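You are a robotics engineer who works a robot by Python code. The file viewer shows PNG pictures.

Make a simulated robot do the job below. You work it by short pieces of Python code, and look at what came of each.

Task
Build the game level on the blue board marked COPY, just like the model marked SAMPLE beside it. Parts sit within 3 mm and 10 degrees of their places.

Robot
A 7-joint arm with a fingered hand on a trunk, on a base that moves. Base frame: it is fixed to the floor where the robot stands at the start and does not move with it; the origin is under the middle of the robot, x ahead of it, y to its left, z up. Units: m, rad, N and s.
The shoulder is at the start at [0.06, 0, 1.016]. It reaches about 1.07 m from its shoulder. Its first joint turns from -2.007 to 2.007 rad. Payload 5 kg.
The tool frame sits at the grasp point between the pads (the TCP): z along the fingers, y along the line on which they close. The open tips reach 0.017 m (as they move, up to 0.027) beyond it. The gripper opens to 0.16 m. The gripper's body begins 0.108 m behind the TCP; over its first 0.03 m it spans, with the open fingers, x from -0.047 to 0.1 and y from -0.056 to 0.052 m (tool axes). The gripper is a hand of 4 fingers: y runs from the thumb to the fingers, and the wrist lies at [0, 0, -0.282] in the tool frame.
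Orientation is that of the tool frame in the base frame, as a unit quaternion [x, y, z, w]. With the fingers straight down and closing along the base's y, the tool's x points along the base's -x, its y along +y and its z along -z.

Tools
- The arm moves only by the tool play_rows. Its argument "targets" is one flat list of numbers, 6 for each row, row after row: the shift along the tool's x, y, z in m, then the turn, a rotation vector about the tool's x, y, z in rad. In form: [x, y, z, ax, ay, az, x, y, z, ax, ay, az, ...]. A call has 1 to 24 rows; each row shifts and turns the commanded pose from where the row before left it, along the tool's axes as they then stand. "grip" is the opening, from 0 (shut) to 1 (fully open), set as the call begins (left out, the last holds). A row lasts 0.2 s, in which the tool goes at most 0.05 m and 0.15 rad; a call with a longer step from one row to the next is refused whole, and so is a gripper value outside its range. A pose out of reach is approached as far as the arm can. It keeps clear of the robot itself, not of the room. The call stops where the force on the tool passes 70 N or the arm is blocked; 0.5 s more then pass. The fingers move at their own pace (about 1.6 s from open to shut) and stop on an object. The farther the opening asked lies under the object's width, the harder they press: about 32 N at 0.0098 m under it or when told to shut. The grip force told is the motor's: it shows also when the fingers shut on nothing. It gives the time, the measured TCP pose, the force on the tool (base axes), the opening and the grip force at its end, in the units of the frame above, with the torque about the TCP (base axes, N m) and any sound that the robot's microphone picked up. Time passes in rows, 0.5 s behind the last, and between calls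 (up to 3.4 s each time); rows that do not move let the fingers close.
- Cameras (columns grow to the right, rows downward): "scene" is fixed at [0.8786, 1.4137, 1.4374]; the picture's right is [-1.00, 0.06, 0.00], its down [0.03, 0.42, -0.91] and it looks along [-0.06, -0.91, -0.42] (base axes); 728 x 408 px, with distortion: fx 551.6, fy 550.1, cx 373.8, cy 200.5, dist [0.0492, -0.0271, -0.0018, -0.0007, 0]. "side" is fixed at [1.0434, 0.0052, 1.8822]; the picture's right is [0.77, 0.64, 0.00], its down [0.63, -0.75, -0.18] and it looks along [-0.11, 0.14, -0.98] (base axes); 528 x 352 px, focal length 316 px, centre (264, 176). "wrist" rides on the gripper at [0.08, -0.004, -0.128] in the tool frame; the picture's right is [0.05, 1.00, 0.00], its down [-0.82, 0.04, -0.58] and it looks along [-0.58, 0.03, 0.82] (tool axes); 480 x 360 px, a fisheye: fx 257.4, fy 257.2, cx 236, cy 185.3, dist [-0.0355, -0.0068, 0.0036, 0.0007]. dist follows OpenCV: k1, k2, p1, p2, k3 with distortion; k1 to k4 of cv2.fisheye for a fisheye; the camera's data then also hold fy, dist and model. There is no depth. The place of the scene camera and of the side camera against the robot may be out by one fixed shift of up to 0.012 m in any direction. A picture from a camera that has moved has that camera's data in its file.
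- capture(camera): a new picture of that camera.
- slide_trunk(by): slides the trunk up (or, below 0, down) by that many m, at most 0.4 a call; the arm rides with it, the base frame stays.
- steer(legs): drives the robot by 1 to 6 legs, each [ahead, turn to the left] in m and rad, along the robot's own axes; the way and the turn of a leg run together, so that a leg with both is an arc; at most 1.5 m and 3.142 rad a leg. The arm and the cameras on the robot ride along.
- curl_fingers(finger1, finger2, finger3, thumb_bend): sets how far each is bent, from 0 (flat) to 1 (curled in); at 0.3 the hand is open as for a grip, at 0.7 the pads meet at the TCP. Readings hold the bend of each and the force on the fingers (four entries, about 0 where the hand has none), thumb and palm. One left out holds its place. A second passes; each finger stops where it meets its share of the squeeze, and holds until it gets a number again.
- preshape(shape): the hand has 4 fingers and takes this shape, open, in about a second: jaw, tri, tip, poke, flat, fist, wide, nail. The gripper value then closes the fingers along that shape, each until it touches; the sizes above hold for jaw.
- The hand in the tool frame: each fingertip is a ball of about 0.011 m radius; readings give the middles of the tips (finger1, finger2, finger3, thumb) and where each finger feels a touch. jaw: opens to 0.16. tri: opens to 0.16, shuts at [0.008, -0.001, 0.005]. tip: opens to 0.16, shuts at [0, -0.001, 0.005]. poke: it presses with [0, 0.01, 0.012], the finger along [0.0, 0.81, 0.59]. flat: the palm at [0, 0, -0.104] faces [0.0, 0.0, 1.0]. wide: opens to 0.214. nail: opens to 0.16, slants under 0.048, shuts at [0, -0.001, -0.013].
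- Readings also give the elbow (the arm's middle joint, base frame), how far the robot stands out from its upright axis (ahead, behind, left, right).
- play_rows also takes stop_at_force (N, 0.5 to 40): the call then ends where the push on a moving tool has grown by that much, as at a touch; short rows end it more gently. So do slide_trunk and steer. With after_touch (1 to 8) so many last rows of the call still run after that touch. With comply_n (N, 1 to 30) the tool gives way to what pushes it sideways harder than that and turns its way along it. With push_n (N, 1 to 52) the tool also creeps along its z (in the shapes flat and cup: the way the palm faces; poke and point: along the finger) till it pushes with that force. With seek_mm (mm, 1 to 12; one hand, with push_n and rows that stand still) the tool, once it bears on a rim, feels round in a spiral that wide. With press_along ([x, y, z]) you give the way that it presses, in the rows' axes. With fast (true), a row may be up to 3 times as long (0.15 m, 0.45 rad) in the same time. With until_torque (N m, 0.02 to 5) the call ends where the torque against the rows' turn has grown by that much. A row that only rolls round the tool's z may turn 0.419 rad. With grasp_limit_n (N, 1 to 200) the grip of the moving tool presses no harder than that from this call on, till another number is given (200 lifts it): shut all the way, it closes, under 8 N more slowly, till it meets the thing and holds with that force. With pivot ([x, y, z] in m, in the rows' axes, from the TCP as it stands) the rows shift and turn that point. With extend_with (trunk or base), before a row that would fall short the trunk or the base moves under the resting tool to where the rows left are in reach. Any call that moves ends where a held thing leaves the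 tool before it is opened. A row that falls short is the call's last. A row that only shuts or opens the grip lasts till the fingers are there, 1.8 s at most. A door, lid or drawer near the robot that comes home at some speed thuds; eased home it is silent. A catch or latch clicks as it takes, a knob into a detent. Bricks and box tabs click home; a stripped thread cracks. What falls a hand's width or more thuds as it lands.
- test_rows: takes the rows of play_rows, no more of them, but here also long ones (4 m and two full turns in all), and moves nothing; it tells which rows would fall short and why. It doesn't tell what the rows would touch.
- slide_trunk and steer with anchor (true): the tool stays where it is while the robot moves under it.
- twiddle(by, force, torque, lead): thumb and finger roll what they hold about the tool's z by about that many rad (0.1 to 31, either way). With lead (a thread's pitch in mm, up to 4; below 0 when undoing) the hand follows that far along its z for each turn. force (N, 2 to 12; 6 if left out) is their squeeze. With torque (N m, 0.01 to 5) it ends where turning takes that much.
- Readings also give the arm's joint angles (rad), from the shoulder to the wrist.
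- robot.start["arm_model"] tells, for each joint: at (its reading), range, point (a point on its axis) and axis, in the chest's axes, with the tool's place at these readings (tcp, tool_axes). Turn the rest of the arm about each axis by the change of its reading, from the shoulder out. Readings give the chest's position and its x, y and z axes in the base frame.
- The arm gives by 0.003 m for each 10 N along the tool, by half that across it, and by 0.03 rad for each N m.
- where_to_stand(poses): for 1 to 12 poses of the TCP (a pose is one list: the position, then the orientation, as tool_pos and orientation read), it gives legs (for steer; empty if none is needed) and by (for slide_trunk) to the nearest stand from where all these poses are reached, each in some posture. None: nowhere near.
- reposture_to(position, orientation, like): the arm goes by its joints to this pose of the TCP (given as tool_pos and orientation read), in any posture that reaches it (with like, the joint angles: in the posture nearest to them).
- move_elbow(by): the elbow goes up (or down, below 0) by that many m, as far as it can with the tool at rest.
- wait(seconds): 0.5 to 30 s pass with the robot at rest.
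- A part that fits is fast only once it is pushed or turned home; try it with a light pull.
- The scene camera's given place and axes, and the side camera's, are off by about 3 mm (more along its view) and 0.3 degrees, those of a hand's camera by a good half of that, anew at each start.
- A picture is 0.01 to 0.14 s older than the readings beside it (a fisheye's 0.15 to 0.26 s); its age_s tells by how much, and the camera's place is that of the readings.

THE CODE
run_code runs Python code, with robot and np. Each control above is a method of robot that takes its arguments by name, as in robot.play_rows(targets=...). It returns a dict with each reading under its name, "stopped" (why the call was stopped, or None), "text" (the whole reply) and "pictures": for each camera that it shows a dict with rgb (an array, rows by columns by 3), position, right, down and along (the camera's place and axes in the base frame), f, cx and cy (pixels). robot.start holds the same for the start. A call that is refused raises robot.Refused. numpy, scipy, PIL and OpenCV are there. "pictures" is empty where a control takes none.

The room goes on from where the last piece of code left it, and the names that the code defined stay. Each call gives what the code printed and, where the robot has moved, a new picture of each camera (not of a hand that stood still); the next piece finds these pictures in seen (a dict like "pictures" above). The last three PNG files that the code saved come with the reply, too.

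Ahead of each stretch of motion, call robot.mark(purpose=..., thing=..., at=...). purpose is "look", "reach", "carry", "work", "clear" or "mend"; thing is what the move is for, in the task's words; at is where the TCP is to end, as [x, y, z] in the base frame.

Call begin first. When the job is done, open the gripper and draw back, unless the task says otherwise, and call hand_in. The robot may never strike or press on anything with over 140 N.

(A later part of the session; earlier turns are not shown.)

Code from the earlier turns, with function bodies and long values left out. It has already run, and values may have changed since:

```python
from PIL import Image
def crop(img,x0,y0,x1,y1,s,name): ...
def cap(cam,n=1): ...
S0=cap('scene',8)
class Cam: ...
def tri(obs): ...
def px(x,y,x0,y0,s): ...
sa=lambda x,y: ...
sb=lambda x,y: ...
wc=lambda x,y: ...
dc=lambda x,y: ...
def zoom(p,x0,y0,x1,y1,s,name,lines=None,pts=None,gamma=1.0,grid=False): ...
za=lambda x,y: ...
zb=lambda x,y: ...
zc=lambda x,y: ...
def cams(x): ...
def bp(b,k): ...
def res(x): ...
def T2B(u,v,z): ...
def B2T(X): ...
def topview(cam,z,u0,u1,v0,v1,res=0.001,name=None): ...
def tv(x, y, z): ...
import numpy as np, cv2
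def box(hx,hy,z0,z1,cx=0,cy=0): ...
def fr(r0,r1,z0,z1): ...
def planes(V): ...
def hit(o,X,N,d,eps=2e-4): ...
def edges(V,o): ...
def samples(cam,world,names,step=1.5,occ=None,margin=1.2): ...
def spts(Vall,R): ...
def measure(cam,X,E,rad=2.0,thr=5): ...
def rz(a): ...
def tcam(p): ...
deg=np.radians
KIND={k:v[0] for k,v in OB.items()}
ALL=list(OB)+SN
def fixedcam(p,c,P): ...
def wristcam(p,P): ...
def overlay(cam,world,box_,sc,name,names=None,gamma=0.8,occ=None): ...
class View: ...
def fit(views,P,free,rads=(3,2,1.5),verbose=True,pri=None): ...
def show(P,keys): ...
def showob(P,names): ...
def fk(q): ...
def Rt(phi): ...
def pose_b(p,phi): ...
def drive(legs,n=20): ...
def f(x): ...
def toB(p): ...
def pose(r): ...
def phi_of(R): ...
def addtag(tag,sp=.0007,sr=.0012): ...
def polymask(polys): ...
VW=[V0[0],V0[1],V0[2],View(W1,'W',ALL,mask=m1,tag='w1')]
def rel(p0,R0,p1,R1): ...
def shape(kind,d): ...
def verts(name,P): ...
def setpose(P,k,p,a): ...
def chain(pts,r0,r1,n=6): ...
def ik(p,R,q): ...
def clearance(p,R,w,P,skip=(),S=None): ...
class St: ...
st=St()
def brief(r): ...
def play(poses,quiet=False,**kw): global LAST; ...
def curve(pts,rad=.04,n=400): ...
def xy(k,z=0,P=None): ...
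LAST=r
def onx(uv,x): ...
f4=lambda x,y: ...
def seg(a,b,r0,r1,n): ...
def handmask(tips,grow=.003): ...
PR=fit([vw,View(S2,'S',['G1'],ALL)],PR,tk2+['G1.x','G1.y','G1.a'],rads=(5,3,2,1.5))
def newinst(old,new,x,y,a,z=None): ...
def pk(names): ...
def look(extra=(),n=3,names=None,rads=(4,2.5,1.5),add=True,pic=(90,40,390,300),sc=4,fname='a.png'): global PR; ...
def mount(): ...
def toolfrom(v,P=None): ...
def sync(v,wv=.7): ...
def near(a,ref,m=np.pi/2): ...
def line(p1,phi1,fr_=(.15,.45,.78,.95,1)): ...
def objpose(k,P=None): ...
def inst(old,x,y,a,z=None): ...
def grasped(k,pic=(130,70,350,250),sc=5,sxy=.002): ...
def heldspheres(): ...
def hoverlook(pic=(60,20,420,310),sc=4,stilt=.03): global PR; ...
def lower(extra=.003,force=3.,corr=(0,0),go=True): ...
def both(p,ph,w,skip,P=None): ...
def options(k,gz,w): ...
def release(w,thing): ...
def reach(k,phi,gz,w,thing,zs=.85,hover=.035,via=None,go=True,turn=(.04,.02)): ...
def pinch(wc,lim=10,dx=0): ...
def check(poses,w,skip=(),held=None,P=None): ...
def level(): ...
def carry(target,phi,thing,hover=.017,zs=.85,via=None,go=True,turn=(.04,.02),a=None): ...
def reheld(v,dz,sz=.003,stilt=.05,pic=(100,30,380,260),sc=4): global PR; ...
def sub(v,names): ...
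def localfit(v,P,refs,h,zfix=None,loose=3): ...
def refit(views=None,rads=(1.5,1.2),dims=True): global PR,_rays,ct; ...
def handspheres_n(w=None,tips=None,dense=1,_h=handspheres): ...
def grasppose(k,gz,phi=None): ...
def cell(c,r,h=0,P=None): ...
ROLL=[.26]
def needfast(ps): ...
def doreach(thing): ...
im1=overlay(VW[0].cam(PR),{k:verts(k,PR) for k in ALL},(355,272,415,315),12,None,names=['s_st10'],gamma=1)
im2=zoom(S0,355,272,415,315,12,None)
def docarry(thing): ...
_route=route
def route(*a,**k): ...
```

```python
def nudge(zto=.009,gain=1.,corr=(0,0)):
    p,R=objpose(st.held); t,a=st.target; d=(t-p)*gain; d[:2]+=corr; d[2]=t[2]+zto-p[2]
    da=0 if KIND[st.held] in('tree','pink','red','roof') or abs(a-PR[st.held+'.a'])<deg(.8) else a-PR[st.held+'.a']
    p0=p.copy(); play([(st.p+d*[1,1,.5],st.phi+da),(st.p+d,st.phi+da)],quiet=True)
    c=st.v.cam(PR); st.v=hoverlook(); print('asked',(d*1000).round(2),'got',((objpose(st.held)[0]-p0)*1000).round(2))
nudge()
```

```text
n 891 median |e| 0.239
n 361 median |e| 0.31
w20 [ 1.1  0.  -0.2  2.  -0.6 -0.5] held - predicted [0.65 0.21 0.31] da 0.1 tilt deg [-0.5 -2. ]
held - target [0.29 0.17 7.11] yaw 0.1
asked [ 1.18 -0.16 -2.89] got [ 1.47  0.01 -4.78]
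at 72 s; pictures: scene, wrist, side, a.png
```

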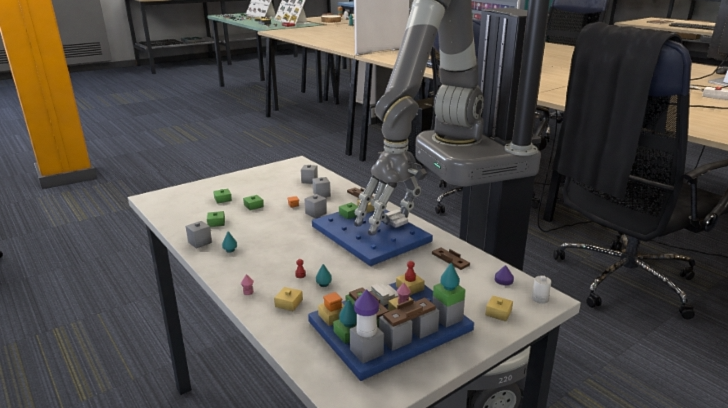

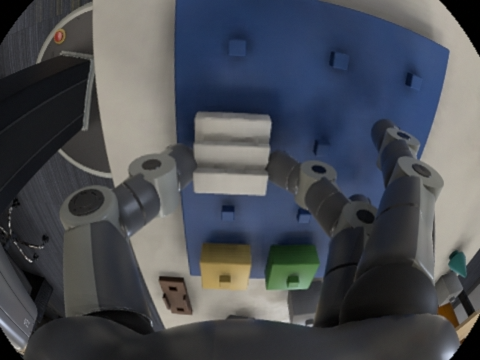

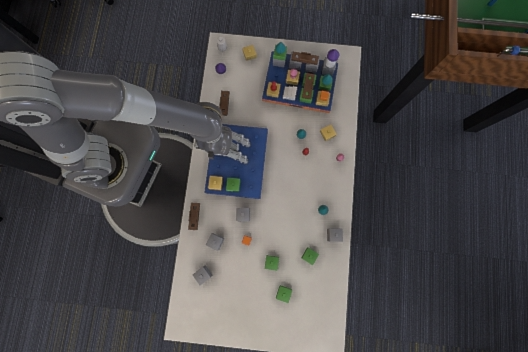

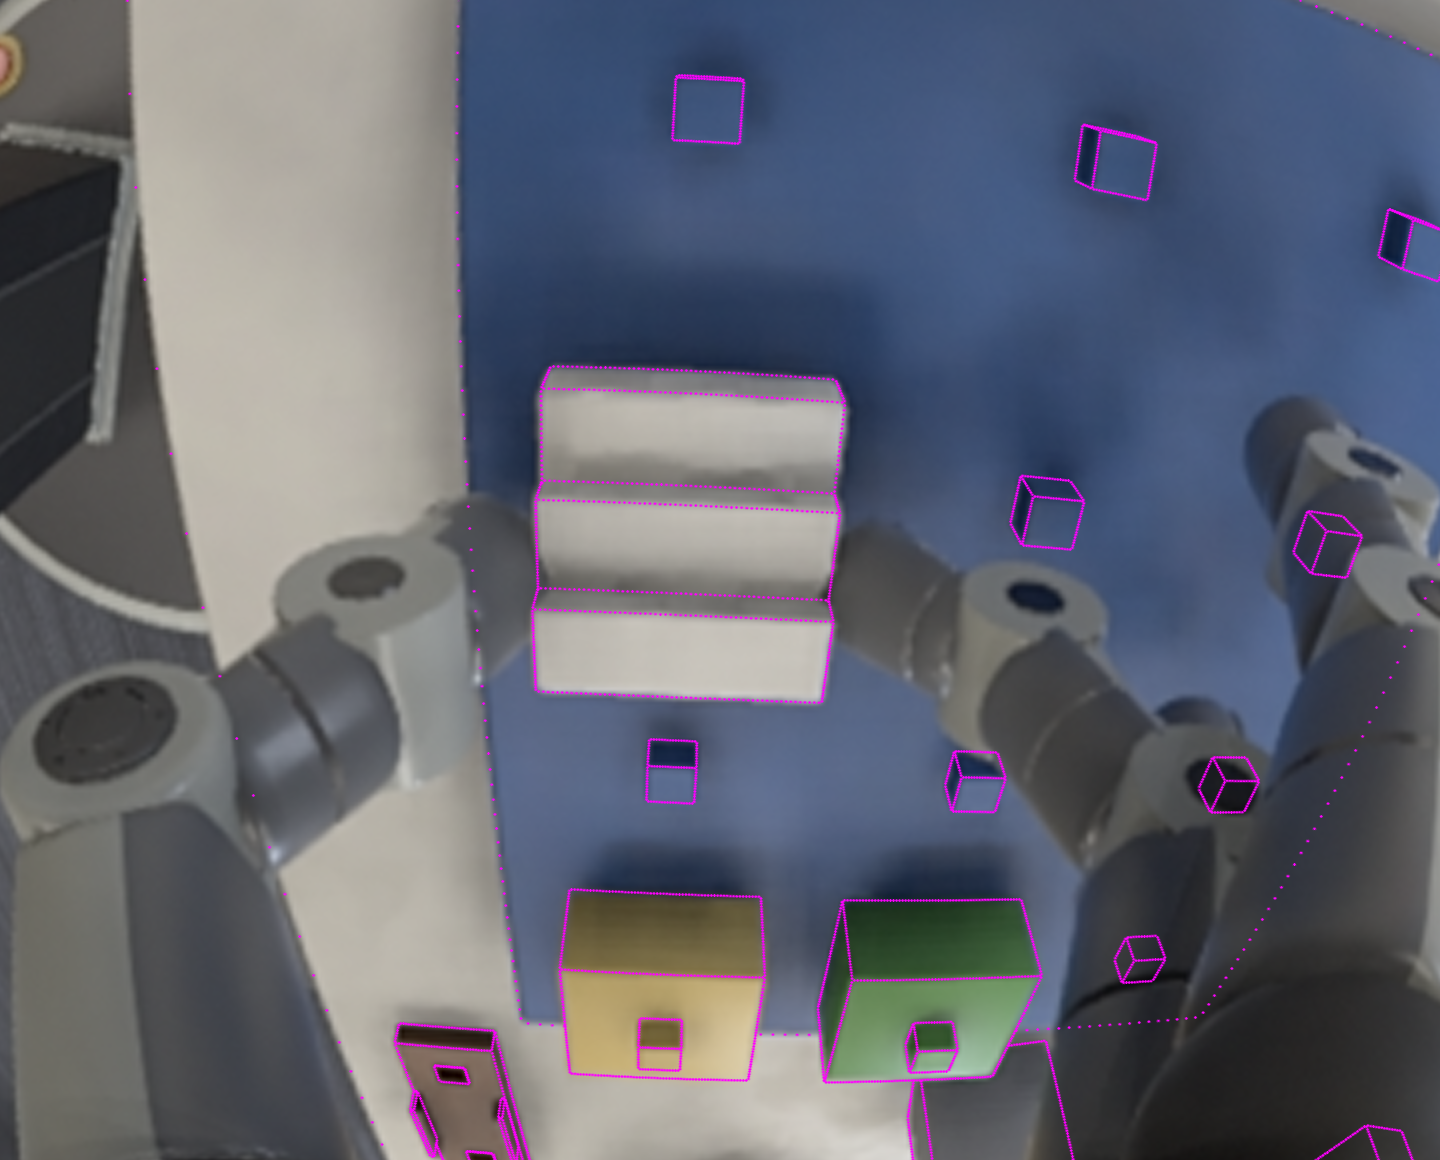

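```python
brief(LAST); print([ (a[0].round(4),a[2].round(4)) for a in st.log[-2:]])
def lower(extra=.002,force=3.,corr=(0,0),gain=1.,step=.003):
    p,R=objpose(st.held); t,a=st.target; d=t-p; d[:2]=d[:2]*gain+corr
    da=0 if KIND[st.held] in('tree','pink','red','roof','tower') or abs(a-PR[st.held+'.a'])<deg(.8) else a-PR[st.held+'.a']
    H=-d[2]; zs=np.linspace(0,H+extra,max(2,int(np.ceil((H+extra)/step)))+1)[1:]
    ps=[(st.p+[d[0],d[1],-z],st.phi+da) for z in zs]
    r=play(ps,stop_at_force=force); st.v=hoverlook(pic=(100,30,380,260),sc=4)
lower(gain=.5)
```

```text
t 71.5 stop None | p [-0.027  -0.0579  0.7993] phi -89.61 tilt [-0.0035 -0.0019] | est [-0.0256 -0.0587  0.7988] -89.74 | F [ 0.1932 -0.2504 -0.2   ] w 0.0403 gf 11.9 [0.0, 10.5, 0.0, 0.1, 10.5, 0.0]
   tips [0.0006, 0.0291, 0.0052] [0.0003, -0.0339, 0.0042] q [-0.628, 0.182, 0.003, 2.386, -0.176, 0.67, 0.162] trunk -0.625
    ['touch: [-, [-0.0006, 0.0208, 0.0069], -, [-0.0003, -0.0231, 0.0046]]', "joints allow a turn about the tool's z of: [4.014, -3.84]"]
[(array([-0.025 , -0.0588,  0.804 ]), array([-0.0269, -0.0581,  0.7996])), (array([-0.0257, -0.0586,  0.7987]), array([-0.027 , -0.0579,  0.7993]))]
t 73.1 stop stopped in row 4: the force on the tool changed by as much as was asked; the commanded pose now lies on the row's line, as far along as the tool got | p [-0.0262 -0.0585  0.7913] phi -89.61 tilt [-0.0035 -0.0019] | est [-0.0262 -0.0585  0.7913] -89.61 | F [ 0.2761 -0.3062  1.1   ] w 0.0404 gf 11.7 [0.0, 10.7, 0.0, 0.0, 10.7, 0.0]
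   tips [0.0006, 0.0291, 0.0052] [0.0003, -0.0339, 0.0042] q [-0.627, 0.201, 0.003, 2.391, -0.169, 0.642, 0.169] trunk -0.625
    ['touch: [-, [0.0001, 0.0208, 0.0062], -, [-0.0001, -0.0234, 0.0044]]', "joints allow a turn about the tool's z of: [4.014, -3.84]", "stopped in row 4: the force on the tool changed by as much as was asked; the commanded pose now lies on the row's line, as far along as the tool got"]
n 869 median |e| 0.278
n 319 median |e| 0.35
w21 [ 1.6 -1.  -1.3  0.1 -0.5  0.1] held - predicted [0.33 0.36 0.57] da 0.4 tilt deg [ 0.2 -0.9]
held - target [ 0.54  0.22 -1.05] yaw 0.4
at 73 s; pictures: scene, wrist, side, a.png
```

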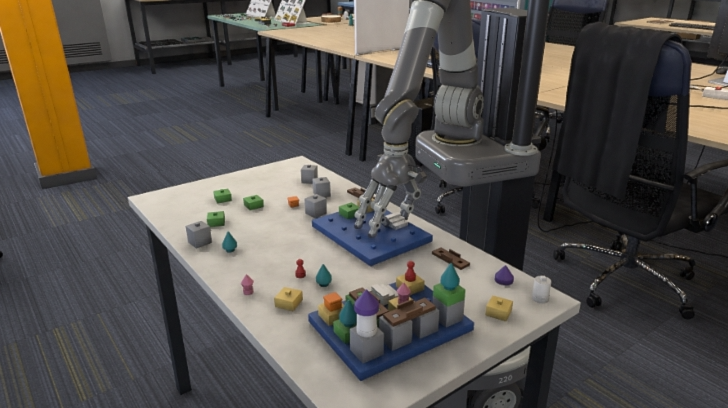

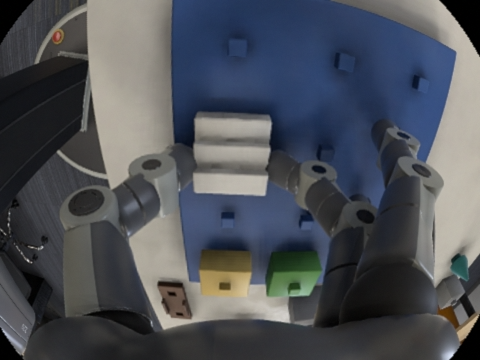

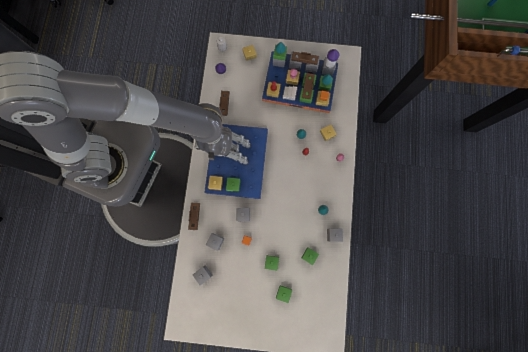

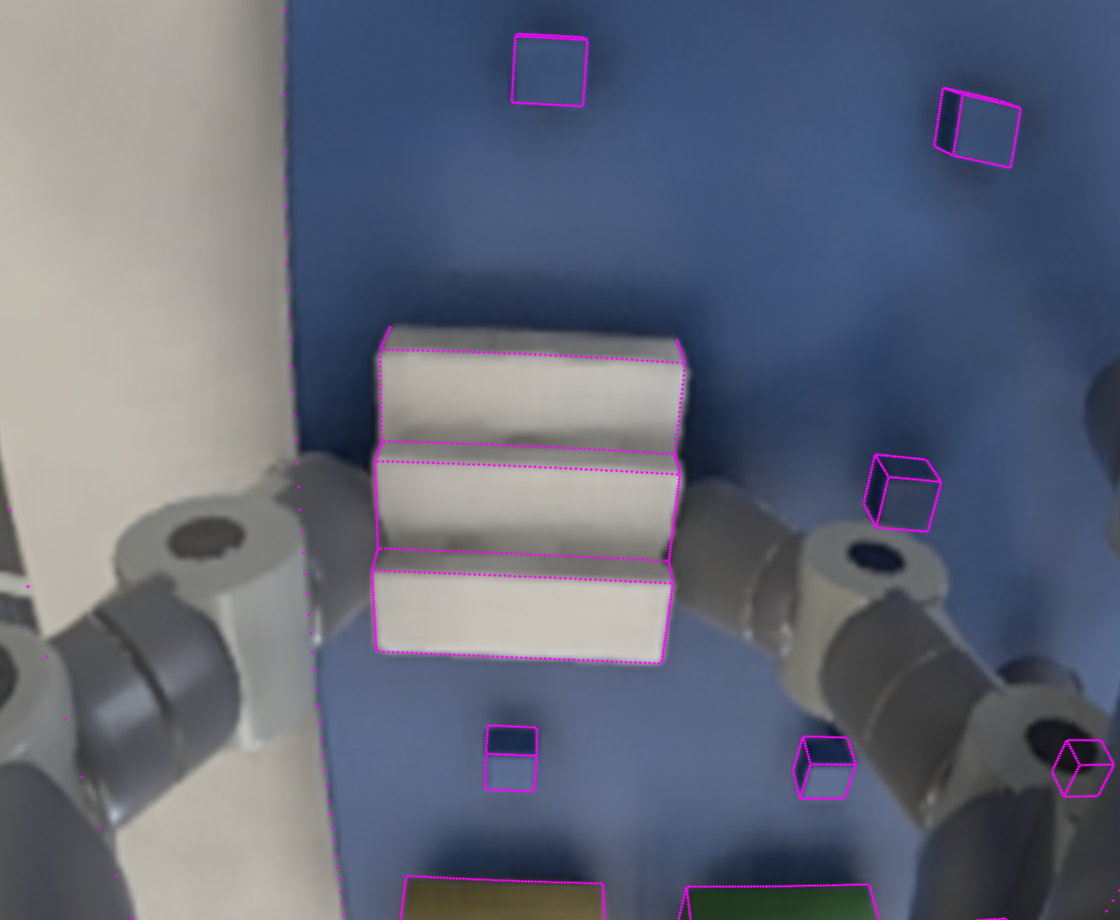

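```python
def cell(c,r,h=0,P=None):
    P=P or PR; return np.array([P['copy.x'],P['copy.y'],P['zt']+P['BT']+.0002+h])+rz(P['copy.a'])@[(c-1.5)*P['pitch'],(r-1)*P['pitch'],0]
def route(*a,**k):
    for ROLL[0] in (.145,.18,.22,.26,.3):
        ps=_route(*a,**k)
        if len(ps)<=23: break
    return ps+[ps[-1]]
st.target=(cell(1,0),st.target[1])
release(.058,'stairs')
reach('Y1',-57,.0185,.058,'yellow block',zs=.87,hover=.04)
```

```text
t 74.6 stop None | p [-0.0262 -0.0584  0.7911] phi -89.61 tilt [-0.0035 -0.0019] | est [-0.0255 -0.0587  0.7909] -89.63 | F [ 0.7755 -0.2804 -0.4   ] w 0.0579 gf 0.1 [0.0, 0.0, 0.0, 0.0, 0.1, 0.0]
   tips [0.0005, 0.0383, 0.0056] [-0.0006, -0.041, 0.0047] q [-0.627, 0.201, 0.003, 2.391, -0.169, 0.642, 0.169] trunk -0.625
    ['mean force: [0.03, 0.01, 0.37]', "joints allow a turn about the tool's z of: [4.014, -3.84]"]
idle [0.0306, 0.1225, -0.013]
17 rows; clear mm: 4:copy 8:stairs_19 23 41 54 58 72 69 51 45 54 48 51 51 36 28 28
phi -57.06101770884709
t 78.4 stop None | p [-0.1417  0.327   0.8156] phi -57.23 tilt [0.0029 0.0028] | est [-0.142   0.3262  0.8141] -57.06 | F [-0.196  -0.4707 -0.7   ] w 0.0578 gf 0.0 [0.0, 0.1, 0.0, 0.0, 0.1, 0.0]
   tips [-0.0007, 0.0395, 0.006] [-0.0006, -0.041, 0.0047] q [-0.581, 1.1, 0.073, 0.721, -0.531, 1.571, -0.703] trunk -0.625
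    ["joints allow a turn about the tool's z of: [4.014, -2.443]"]
n 742 median |e| 0.318
w22 [-0.6 -1.5  0.7  0.3 -0.9  1.3]
shift [ 0.9568 -0.473 ] -0.2
at 78 s; pictures: scene, wrist, side, a.png
```

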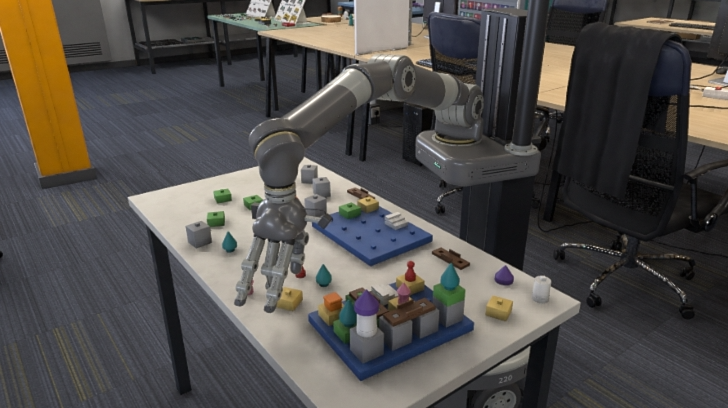

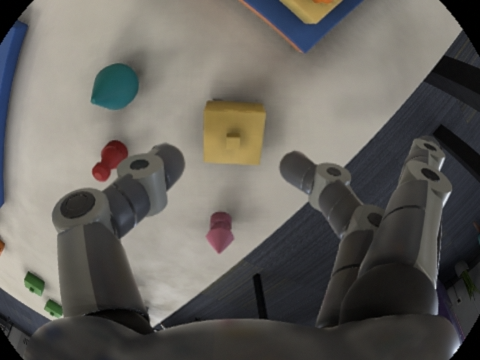

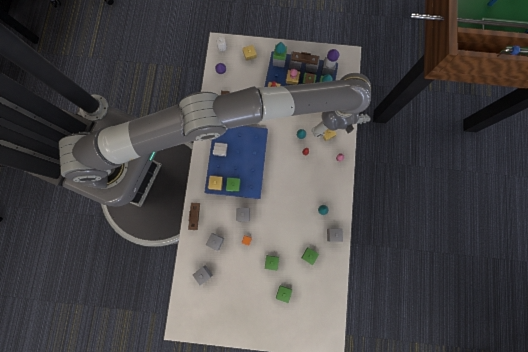

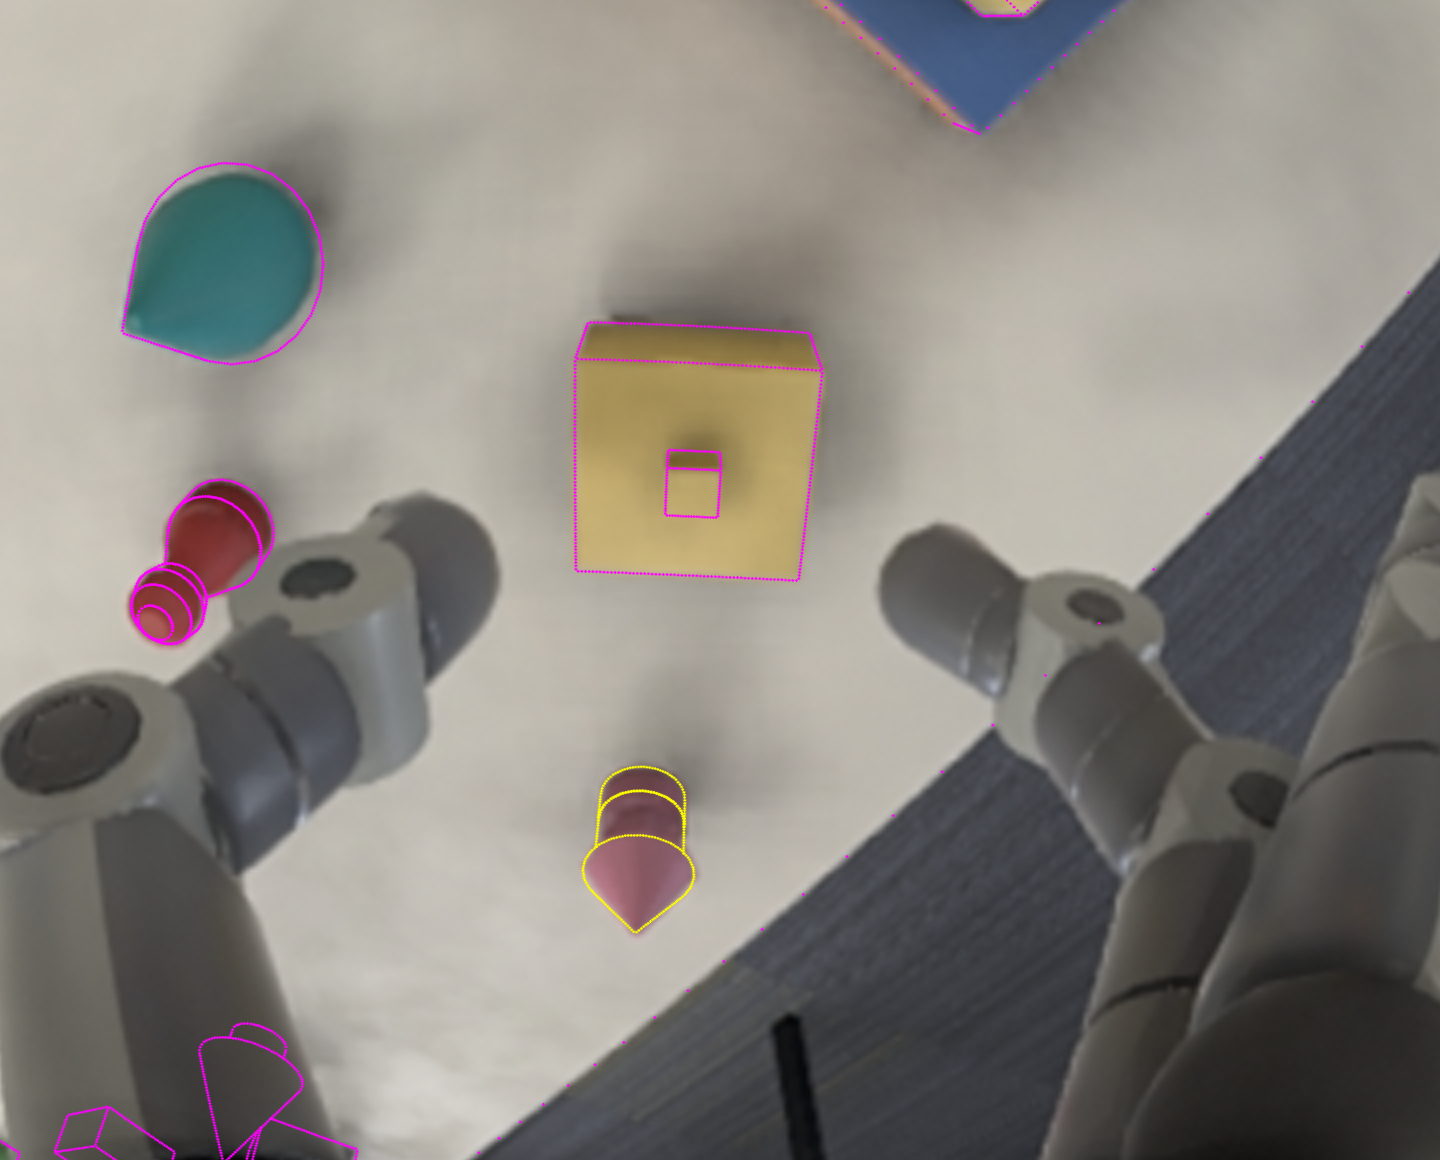

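```python
pinch(0,lim=12); grasped(st.k)
if LAST['grip_width']>.036: carry(cell(1,1),0,'yellow block',zs=.87,hover=.013,turn=(.06,.04))
```

```text
5 rows; clear mm: 44 38 33 30 29
t 81.2 stop None | p [-0.1418  0.3274  0.7735] phi -57.23 tilt [0.0029 0.0028] | est [-0.1412  0.3254  0.7735] -57.22 | F [-0.0586 -0.8041  0.4   ] w 0.0395 gf 12.1 [0.1, 10.6, 0.0, 0.0, 10.6, 0.0]
   tips [-0.0006, 0.0288, 0.006] [0.0004, -0.0334, 0.0042] q [-0.578, 1.148, 0.08, 0.737, -0.508, 1.491, -0.667] trunk -0.625
    ['mean force: [-0.11, 0.05, 0.06]', 'touch: [-, [0.0004, 0.0207, 0.0058], -, [-0.0007, -0.023, 0.0043]]', "joints allow a turn about the tool's z of: [4.014, -2.443]"]
idle [0.0303, 0.1139, -0.0055]
n 683 median |e| 0.353
w23 [ 0.9 -1.5 -1.1  0.8  1.7 -0.1]
moved by pinch [-0.3865  1.1554] -0.0 deg in tool [ 0.8535 -0.001  24.213 ] da 89.9
17 rows; clear mm: 34 39 48 60 51 41 41 44 58 68 75 65 39 21 18 13 13
phi 0.09957111222460201 a 90.04368090528898
at the seat:     0: 34 stairs_19 / 31 stairs_19
t 84.9 stop None | p [-0.0351  0.003   0.8067] phi -0.20 tilt [ 0.0007 -0.0044] | est [-0.0332  0.0031  0.8079] 0.10 | F [ 0.0272 -0.1388 -1.3   ] w 0.0395 gf 12.1 [0.1, 10.6, 0.1, 0.0, 10.5, 0.1]
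   tips [-0.0006, 0.0288, 0.006] [0.0001, -0.0317, 0.0052] q [-0.309, 0.293, 0.321, 2.208, -0.358, 0.77, -1.321] trunk -0.625
    ['touch: [-, [0.0, 0.0222, 0.0064], -, [-0.0002, -0.0219, 0.0033]]', "joints allow a turn about the tool's z of: [6.283, -2.269]"]
idle [0.0305, 0.095, 0.0036]
n 1847 median |e| 0.264
n 240 median |e| 0.222
w24 [ 2.7 -0.8  0.7  0.5 -0.9 -0.4] held - predicted [-0.   -0.02  0.66] da -0.1 tilt deg [ 0.8 -0.5]
held - target [ 0.23 -0.1  13.97] yaw -0.4
at 85 s; pictures: scene, wrist, side, a.png
```

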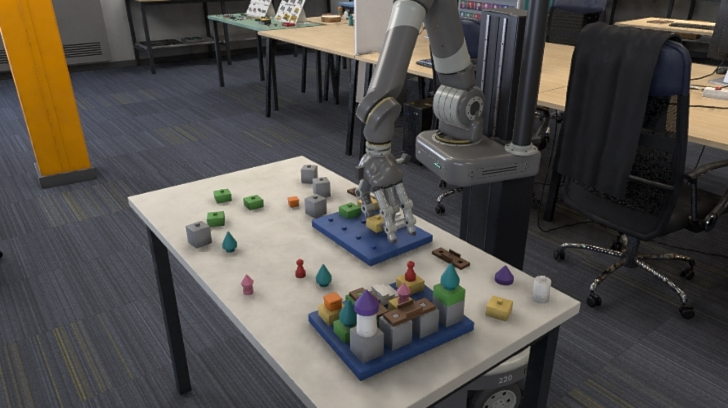

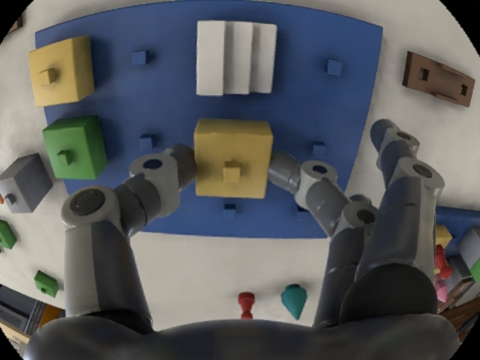

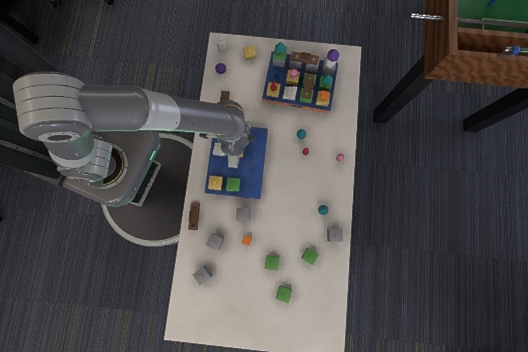

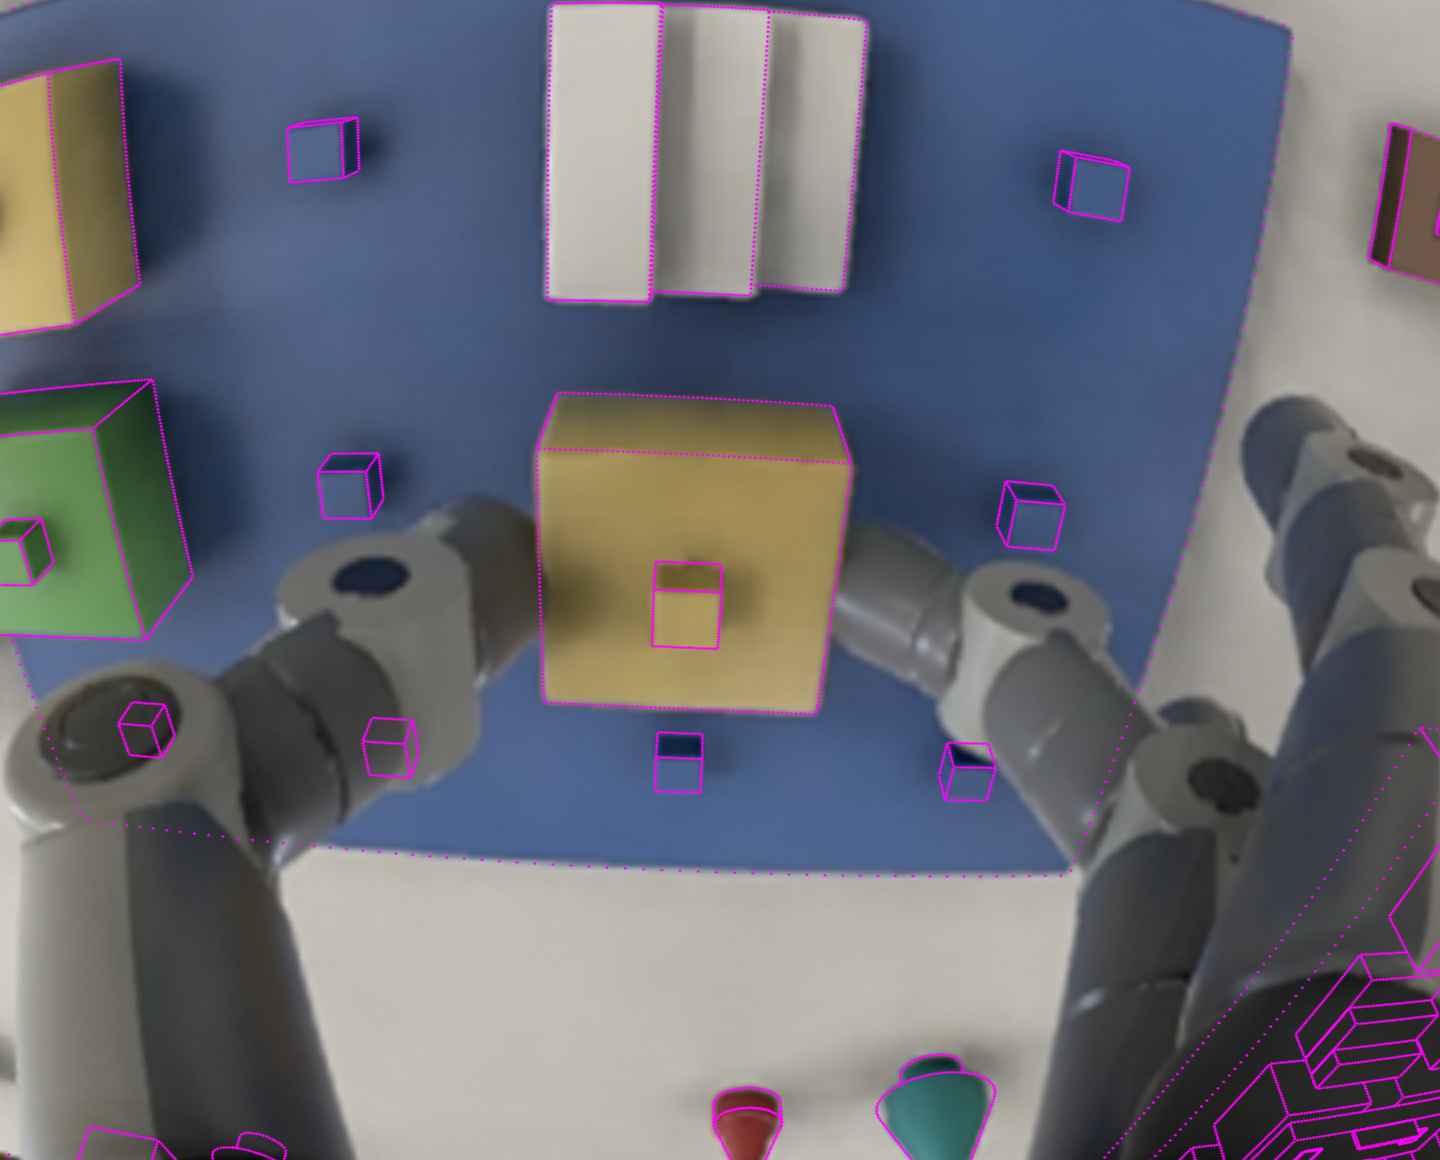

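```python
lower()
```

```text
t 86.7 stop stopped in row 6: the force on the tool changed by as much as was asked; the commanded pose now lies on the row's line, as far along as the tool got | p [-0.0346  0.0037  0.795 ] phi -0.20 tilt [ 0.0013 -0.0025] | est [-0.0346  0.0037  0.795 ] -0.20 | F [-0.4149  0.279   2.3   ] w 0.0395 gf 12.0 [0.1, 10.8, 0.1, 0.0, 11.1, 0.1]
   tips [-0.0006, 0.0288, 0.006] [0.0001, -0.0317, 0.0052] q [-0.316, 0.319, 0.316, 2.211, -0.363, 0.735, -1.297] trunk -0.625
    ['touch: [-, [-0.0009, 0.022, 0.006], -, [0.0, -0.0217, 0.0036]]', "joints allow a turn about the tool's z of: [6.283, -2.269]", "stopped in row 6: the force on the tool changed by as much as was asked; the commanded pose now lies on the row's line, as far along as the tool got"]
n 1778 median |e| 0.278
n 243 median |e| 0.265
w25 [ 1.3 -0.1 -0.9  0.4 -0.9 -2.3] held - predicted [0.04 0.   0.71] da -0.3 tilt deg [ 0.6 -0.5]
held - target [-0.28  0.15  0.16] yaw -0.5
at 87 s; pictures: scene, wrist, side, a.png
```

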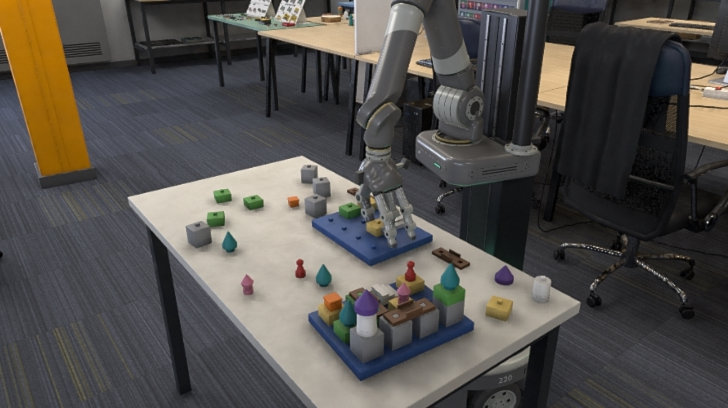

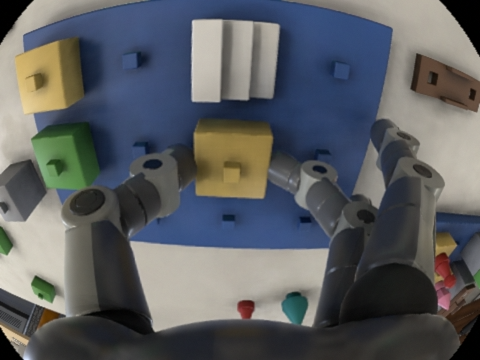

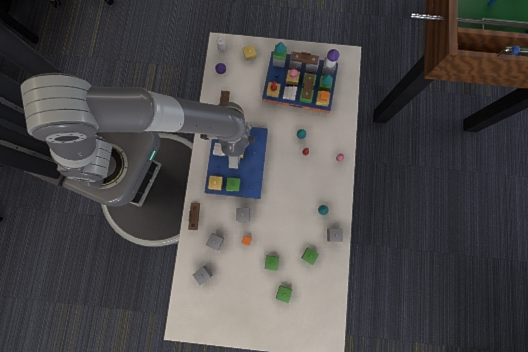

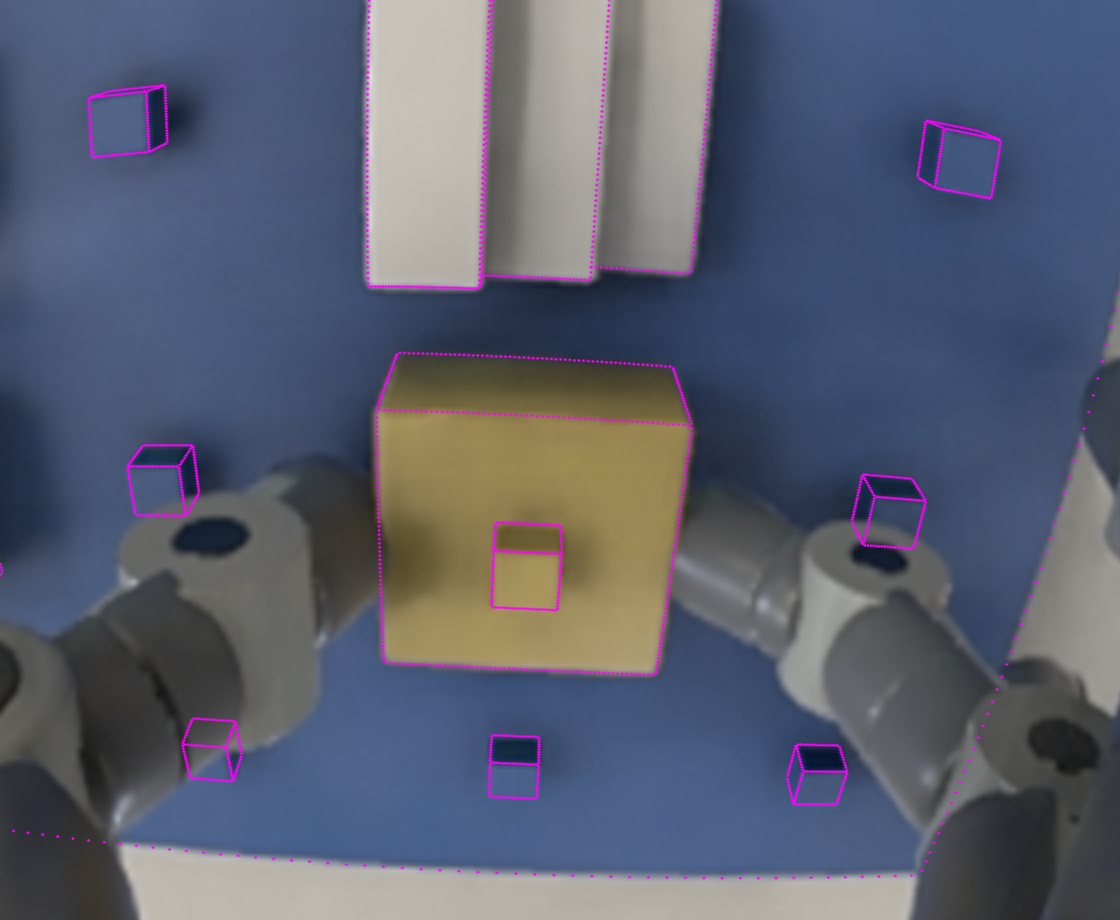

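```python
release(.058,'yellow block')
reach('Y3',25,.0185,.058,'yellow block',zs=.86,hover=.04)
```

```text
t 88.2 stop None | p [-0.0346  0.0038  0.7945] phi -0.20 tilt [ 0.0007 -0.0044] | est [-0.0337  0.0035  0.795 ] -0.15 | F [ 0.1674  0.249  -0.5   ] w 0.0579 gf 0.1 [0.0, 0.1, 0.0, 0.0, 0.1, 0.0]
   tips [-0.0005, 0.0389, 0.0062] [-0.0003, -0.0409, 0.0042] q [-0.318, 0.321, 0.316, 2.211, -0.365, 0.733, -1.295] trunk -0.625
    ['mean force: [-0.09, -0.02, 0.53]', "joints allow a turn about the tool's z of: [6.283, -2.269]"]
idle [0.0297, 0.1241, -0.0139]
17 rows; clear mm: 7:Y1_23 10:Y1_23 24 36 38 50 69 73 86 76 68 60 58 49 35 28 28
phi 23.068395074391397
t 92.0 stop None | p [-0.4333  0.0009  0.8143] phi 22.96 tilt [0.0042 0.0016] | est [-0.4321  0.0002  0.8137] 23.07 | F [-0.5279 -0.2475 -0.1   ] w 0.058 gf 0.0 [0.1, 0.1, 0.0, 0.0, 0.0, 0.1]
   tips [-0.0005, 0.0389, 0.0062] [-0.0003, -0.0409, 0.0042] q [-0.942, 0.815, 0.454, 1.351, -0.723, 1.246, -1.155] trunk -0.625
    ["joints allow a turn about the tool's z of: [5.061, -1.92]"]
n 1220 median |e| 0.355
w26 [ 0.3 -0.5 -2.  -2.1 -1.6 -1.3]
shift [-2.0194 -0.651 ] 1.8
at 92 s; pictures: scene, wrist, side, a.png
```

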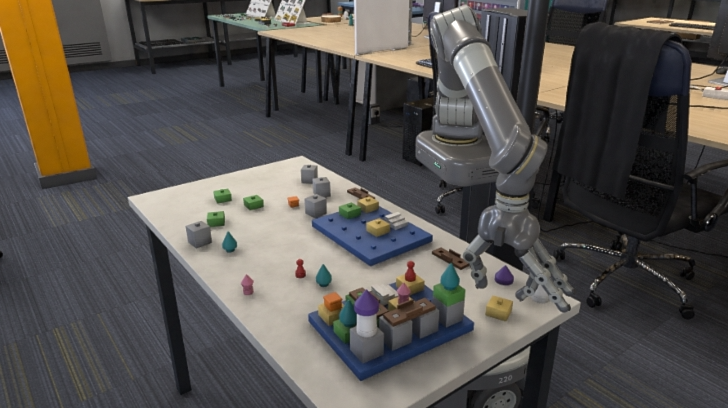

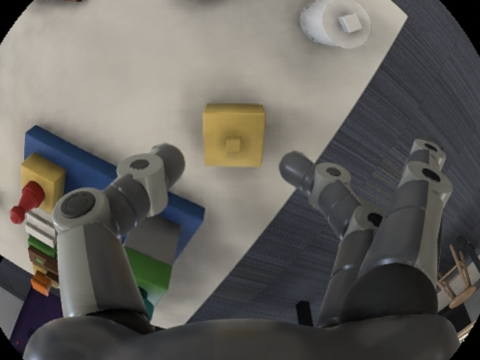

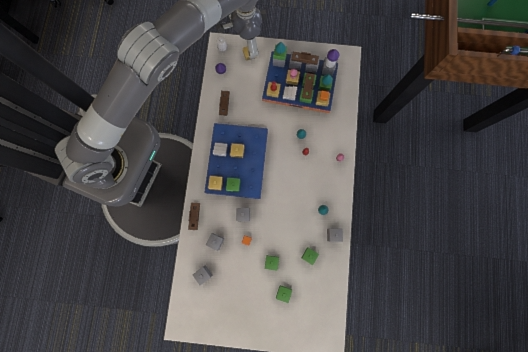

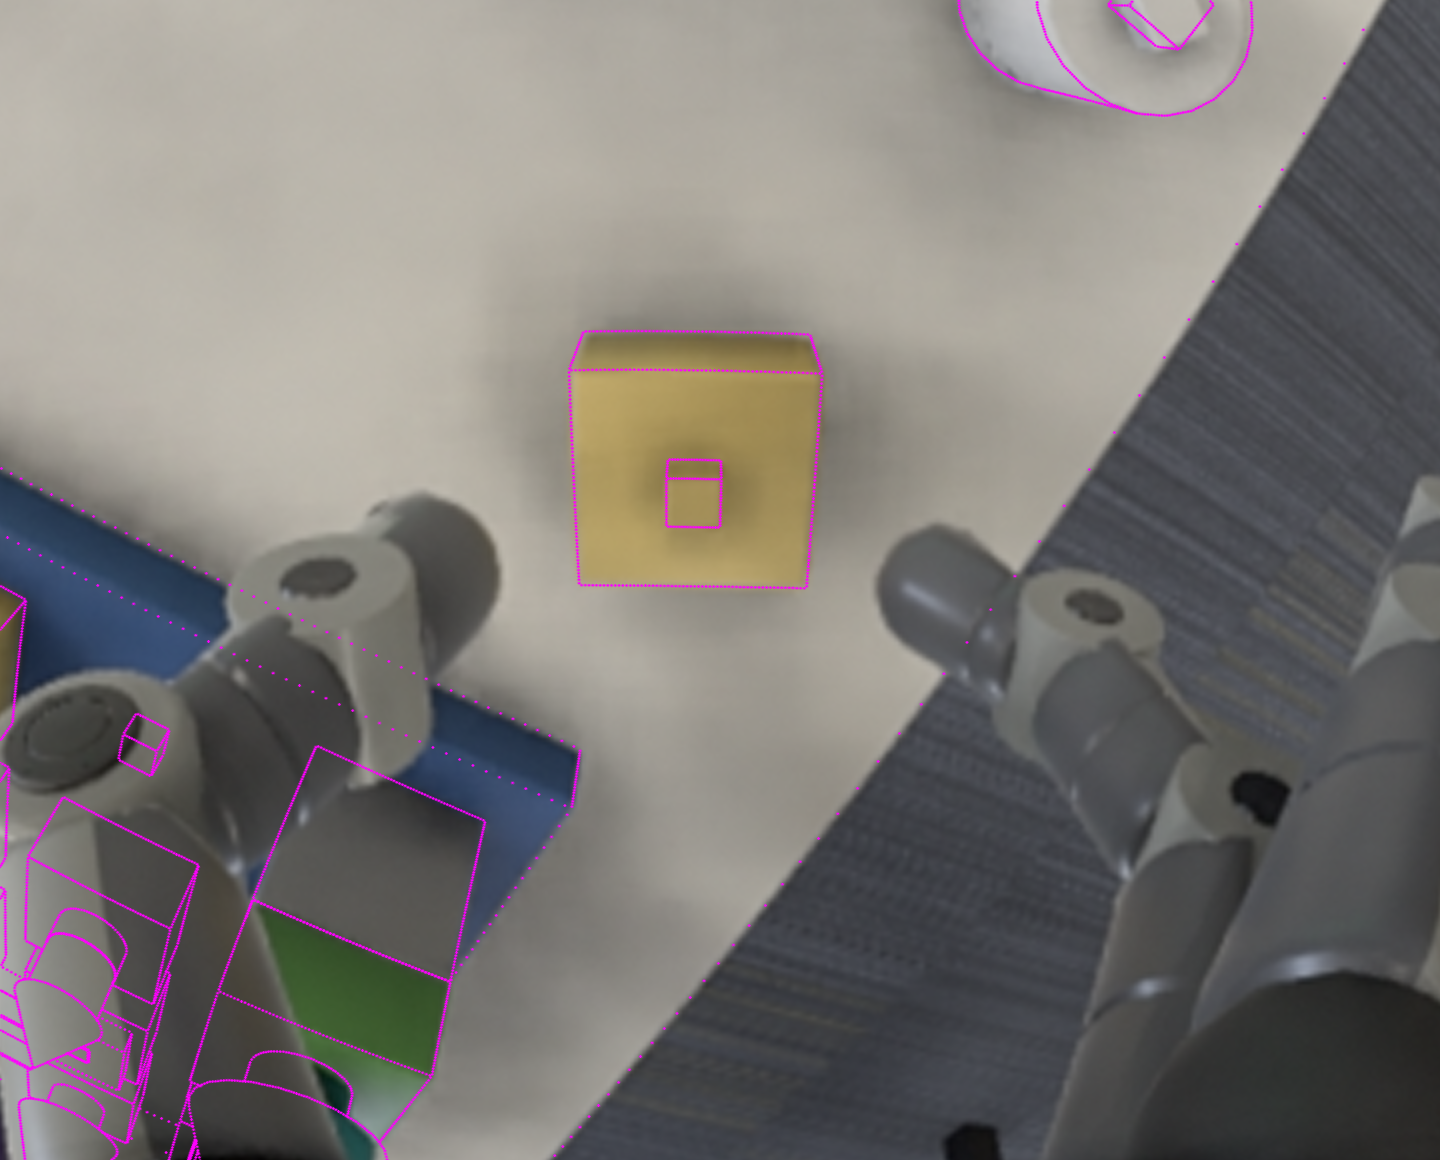

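```python
pinch(0,lim=12); grasped(st.k)
carry(cell(0,0),-90,'yellow block',zs=.86,hover=.013,turn=(.20,.04),via=[[-.27,-.06,.865]],go=False)
```

```text
5 rows; clear mm: 54 51 47 44 43
t 94.8 stop None | p [-0.4321  0.0005  0.7763] phi 24.91 tilt [ 0.0018 -0.0022] | est [-0.4337 -0.0008  0.7735] 24.90 | F [-0.5795  0.7511 -0.5   ] w 0.0394 gf 11.8 [0.1, 10.5, 0.0, 0.1, 10.5, 0.1]
   tips [0.0006, 0.0283, 0.0062] [-0.0001, -0.0324, 0.0038] q [-0.944, 0.867, 0.449, 1.365, -0.73, 1.173, -1.147] trunk -0.625
    ['mean force: [0.1, -0.07, 0.12]', 'touch: [-, [0.0001, 0.0219, 0.0065], -, [0.0002, -0.0221, 0.0045]]', "joints allow a turn about the tool's z of: [5.061, -1.92]"]
idle [0.03, 0.1102, -0.003]
n 1266 median |e| 0.382
w27 [-0.5  0.4 -1.4 -6.4  0.3 -1.8]
moved by pinch [0.0841 0.6794] 0.1 deg in tool [-0.2415 -0.1025 24.8348] da 0.1
22 rows; clear mm: 43 43 44 49 44 43 55 61 61 62 69 73 61 60 66 66 65 48 26 13 8:Y1_23 8:Y1_23
phi -90.04372168102815 a -89.95631909471102
at the seat:   -90: 29 Y1_23 / 6 Y1_23
at 95 s; pictures: scene, wrist, side, a.png
```

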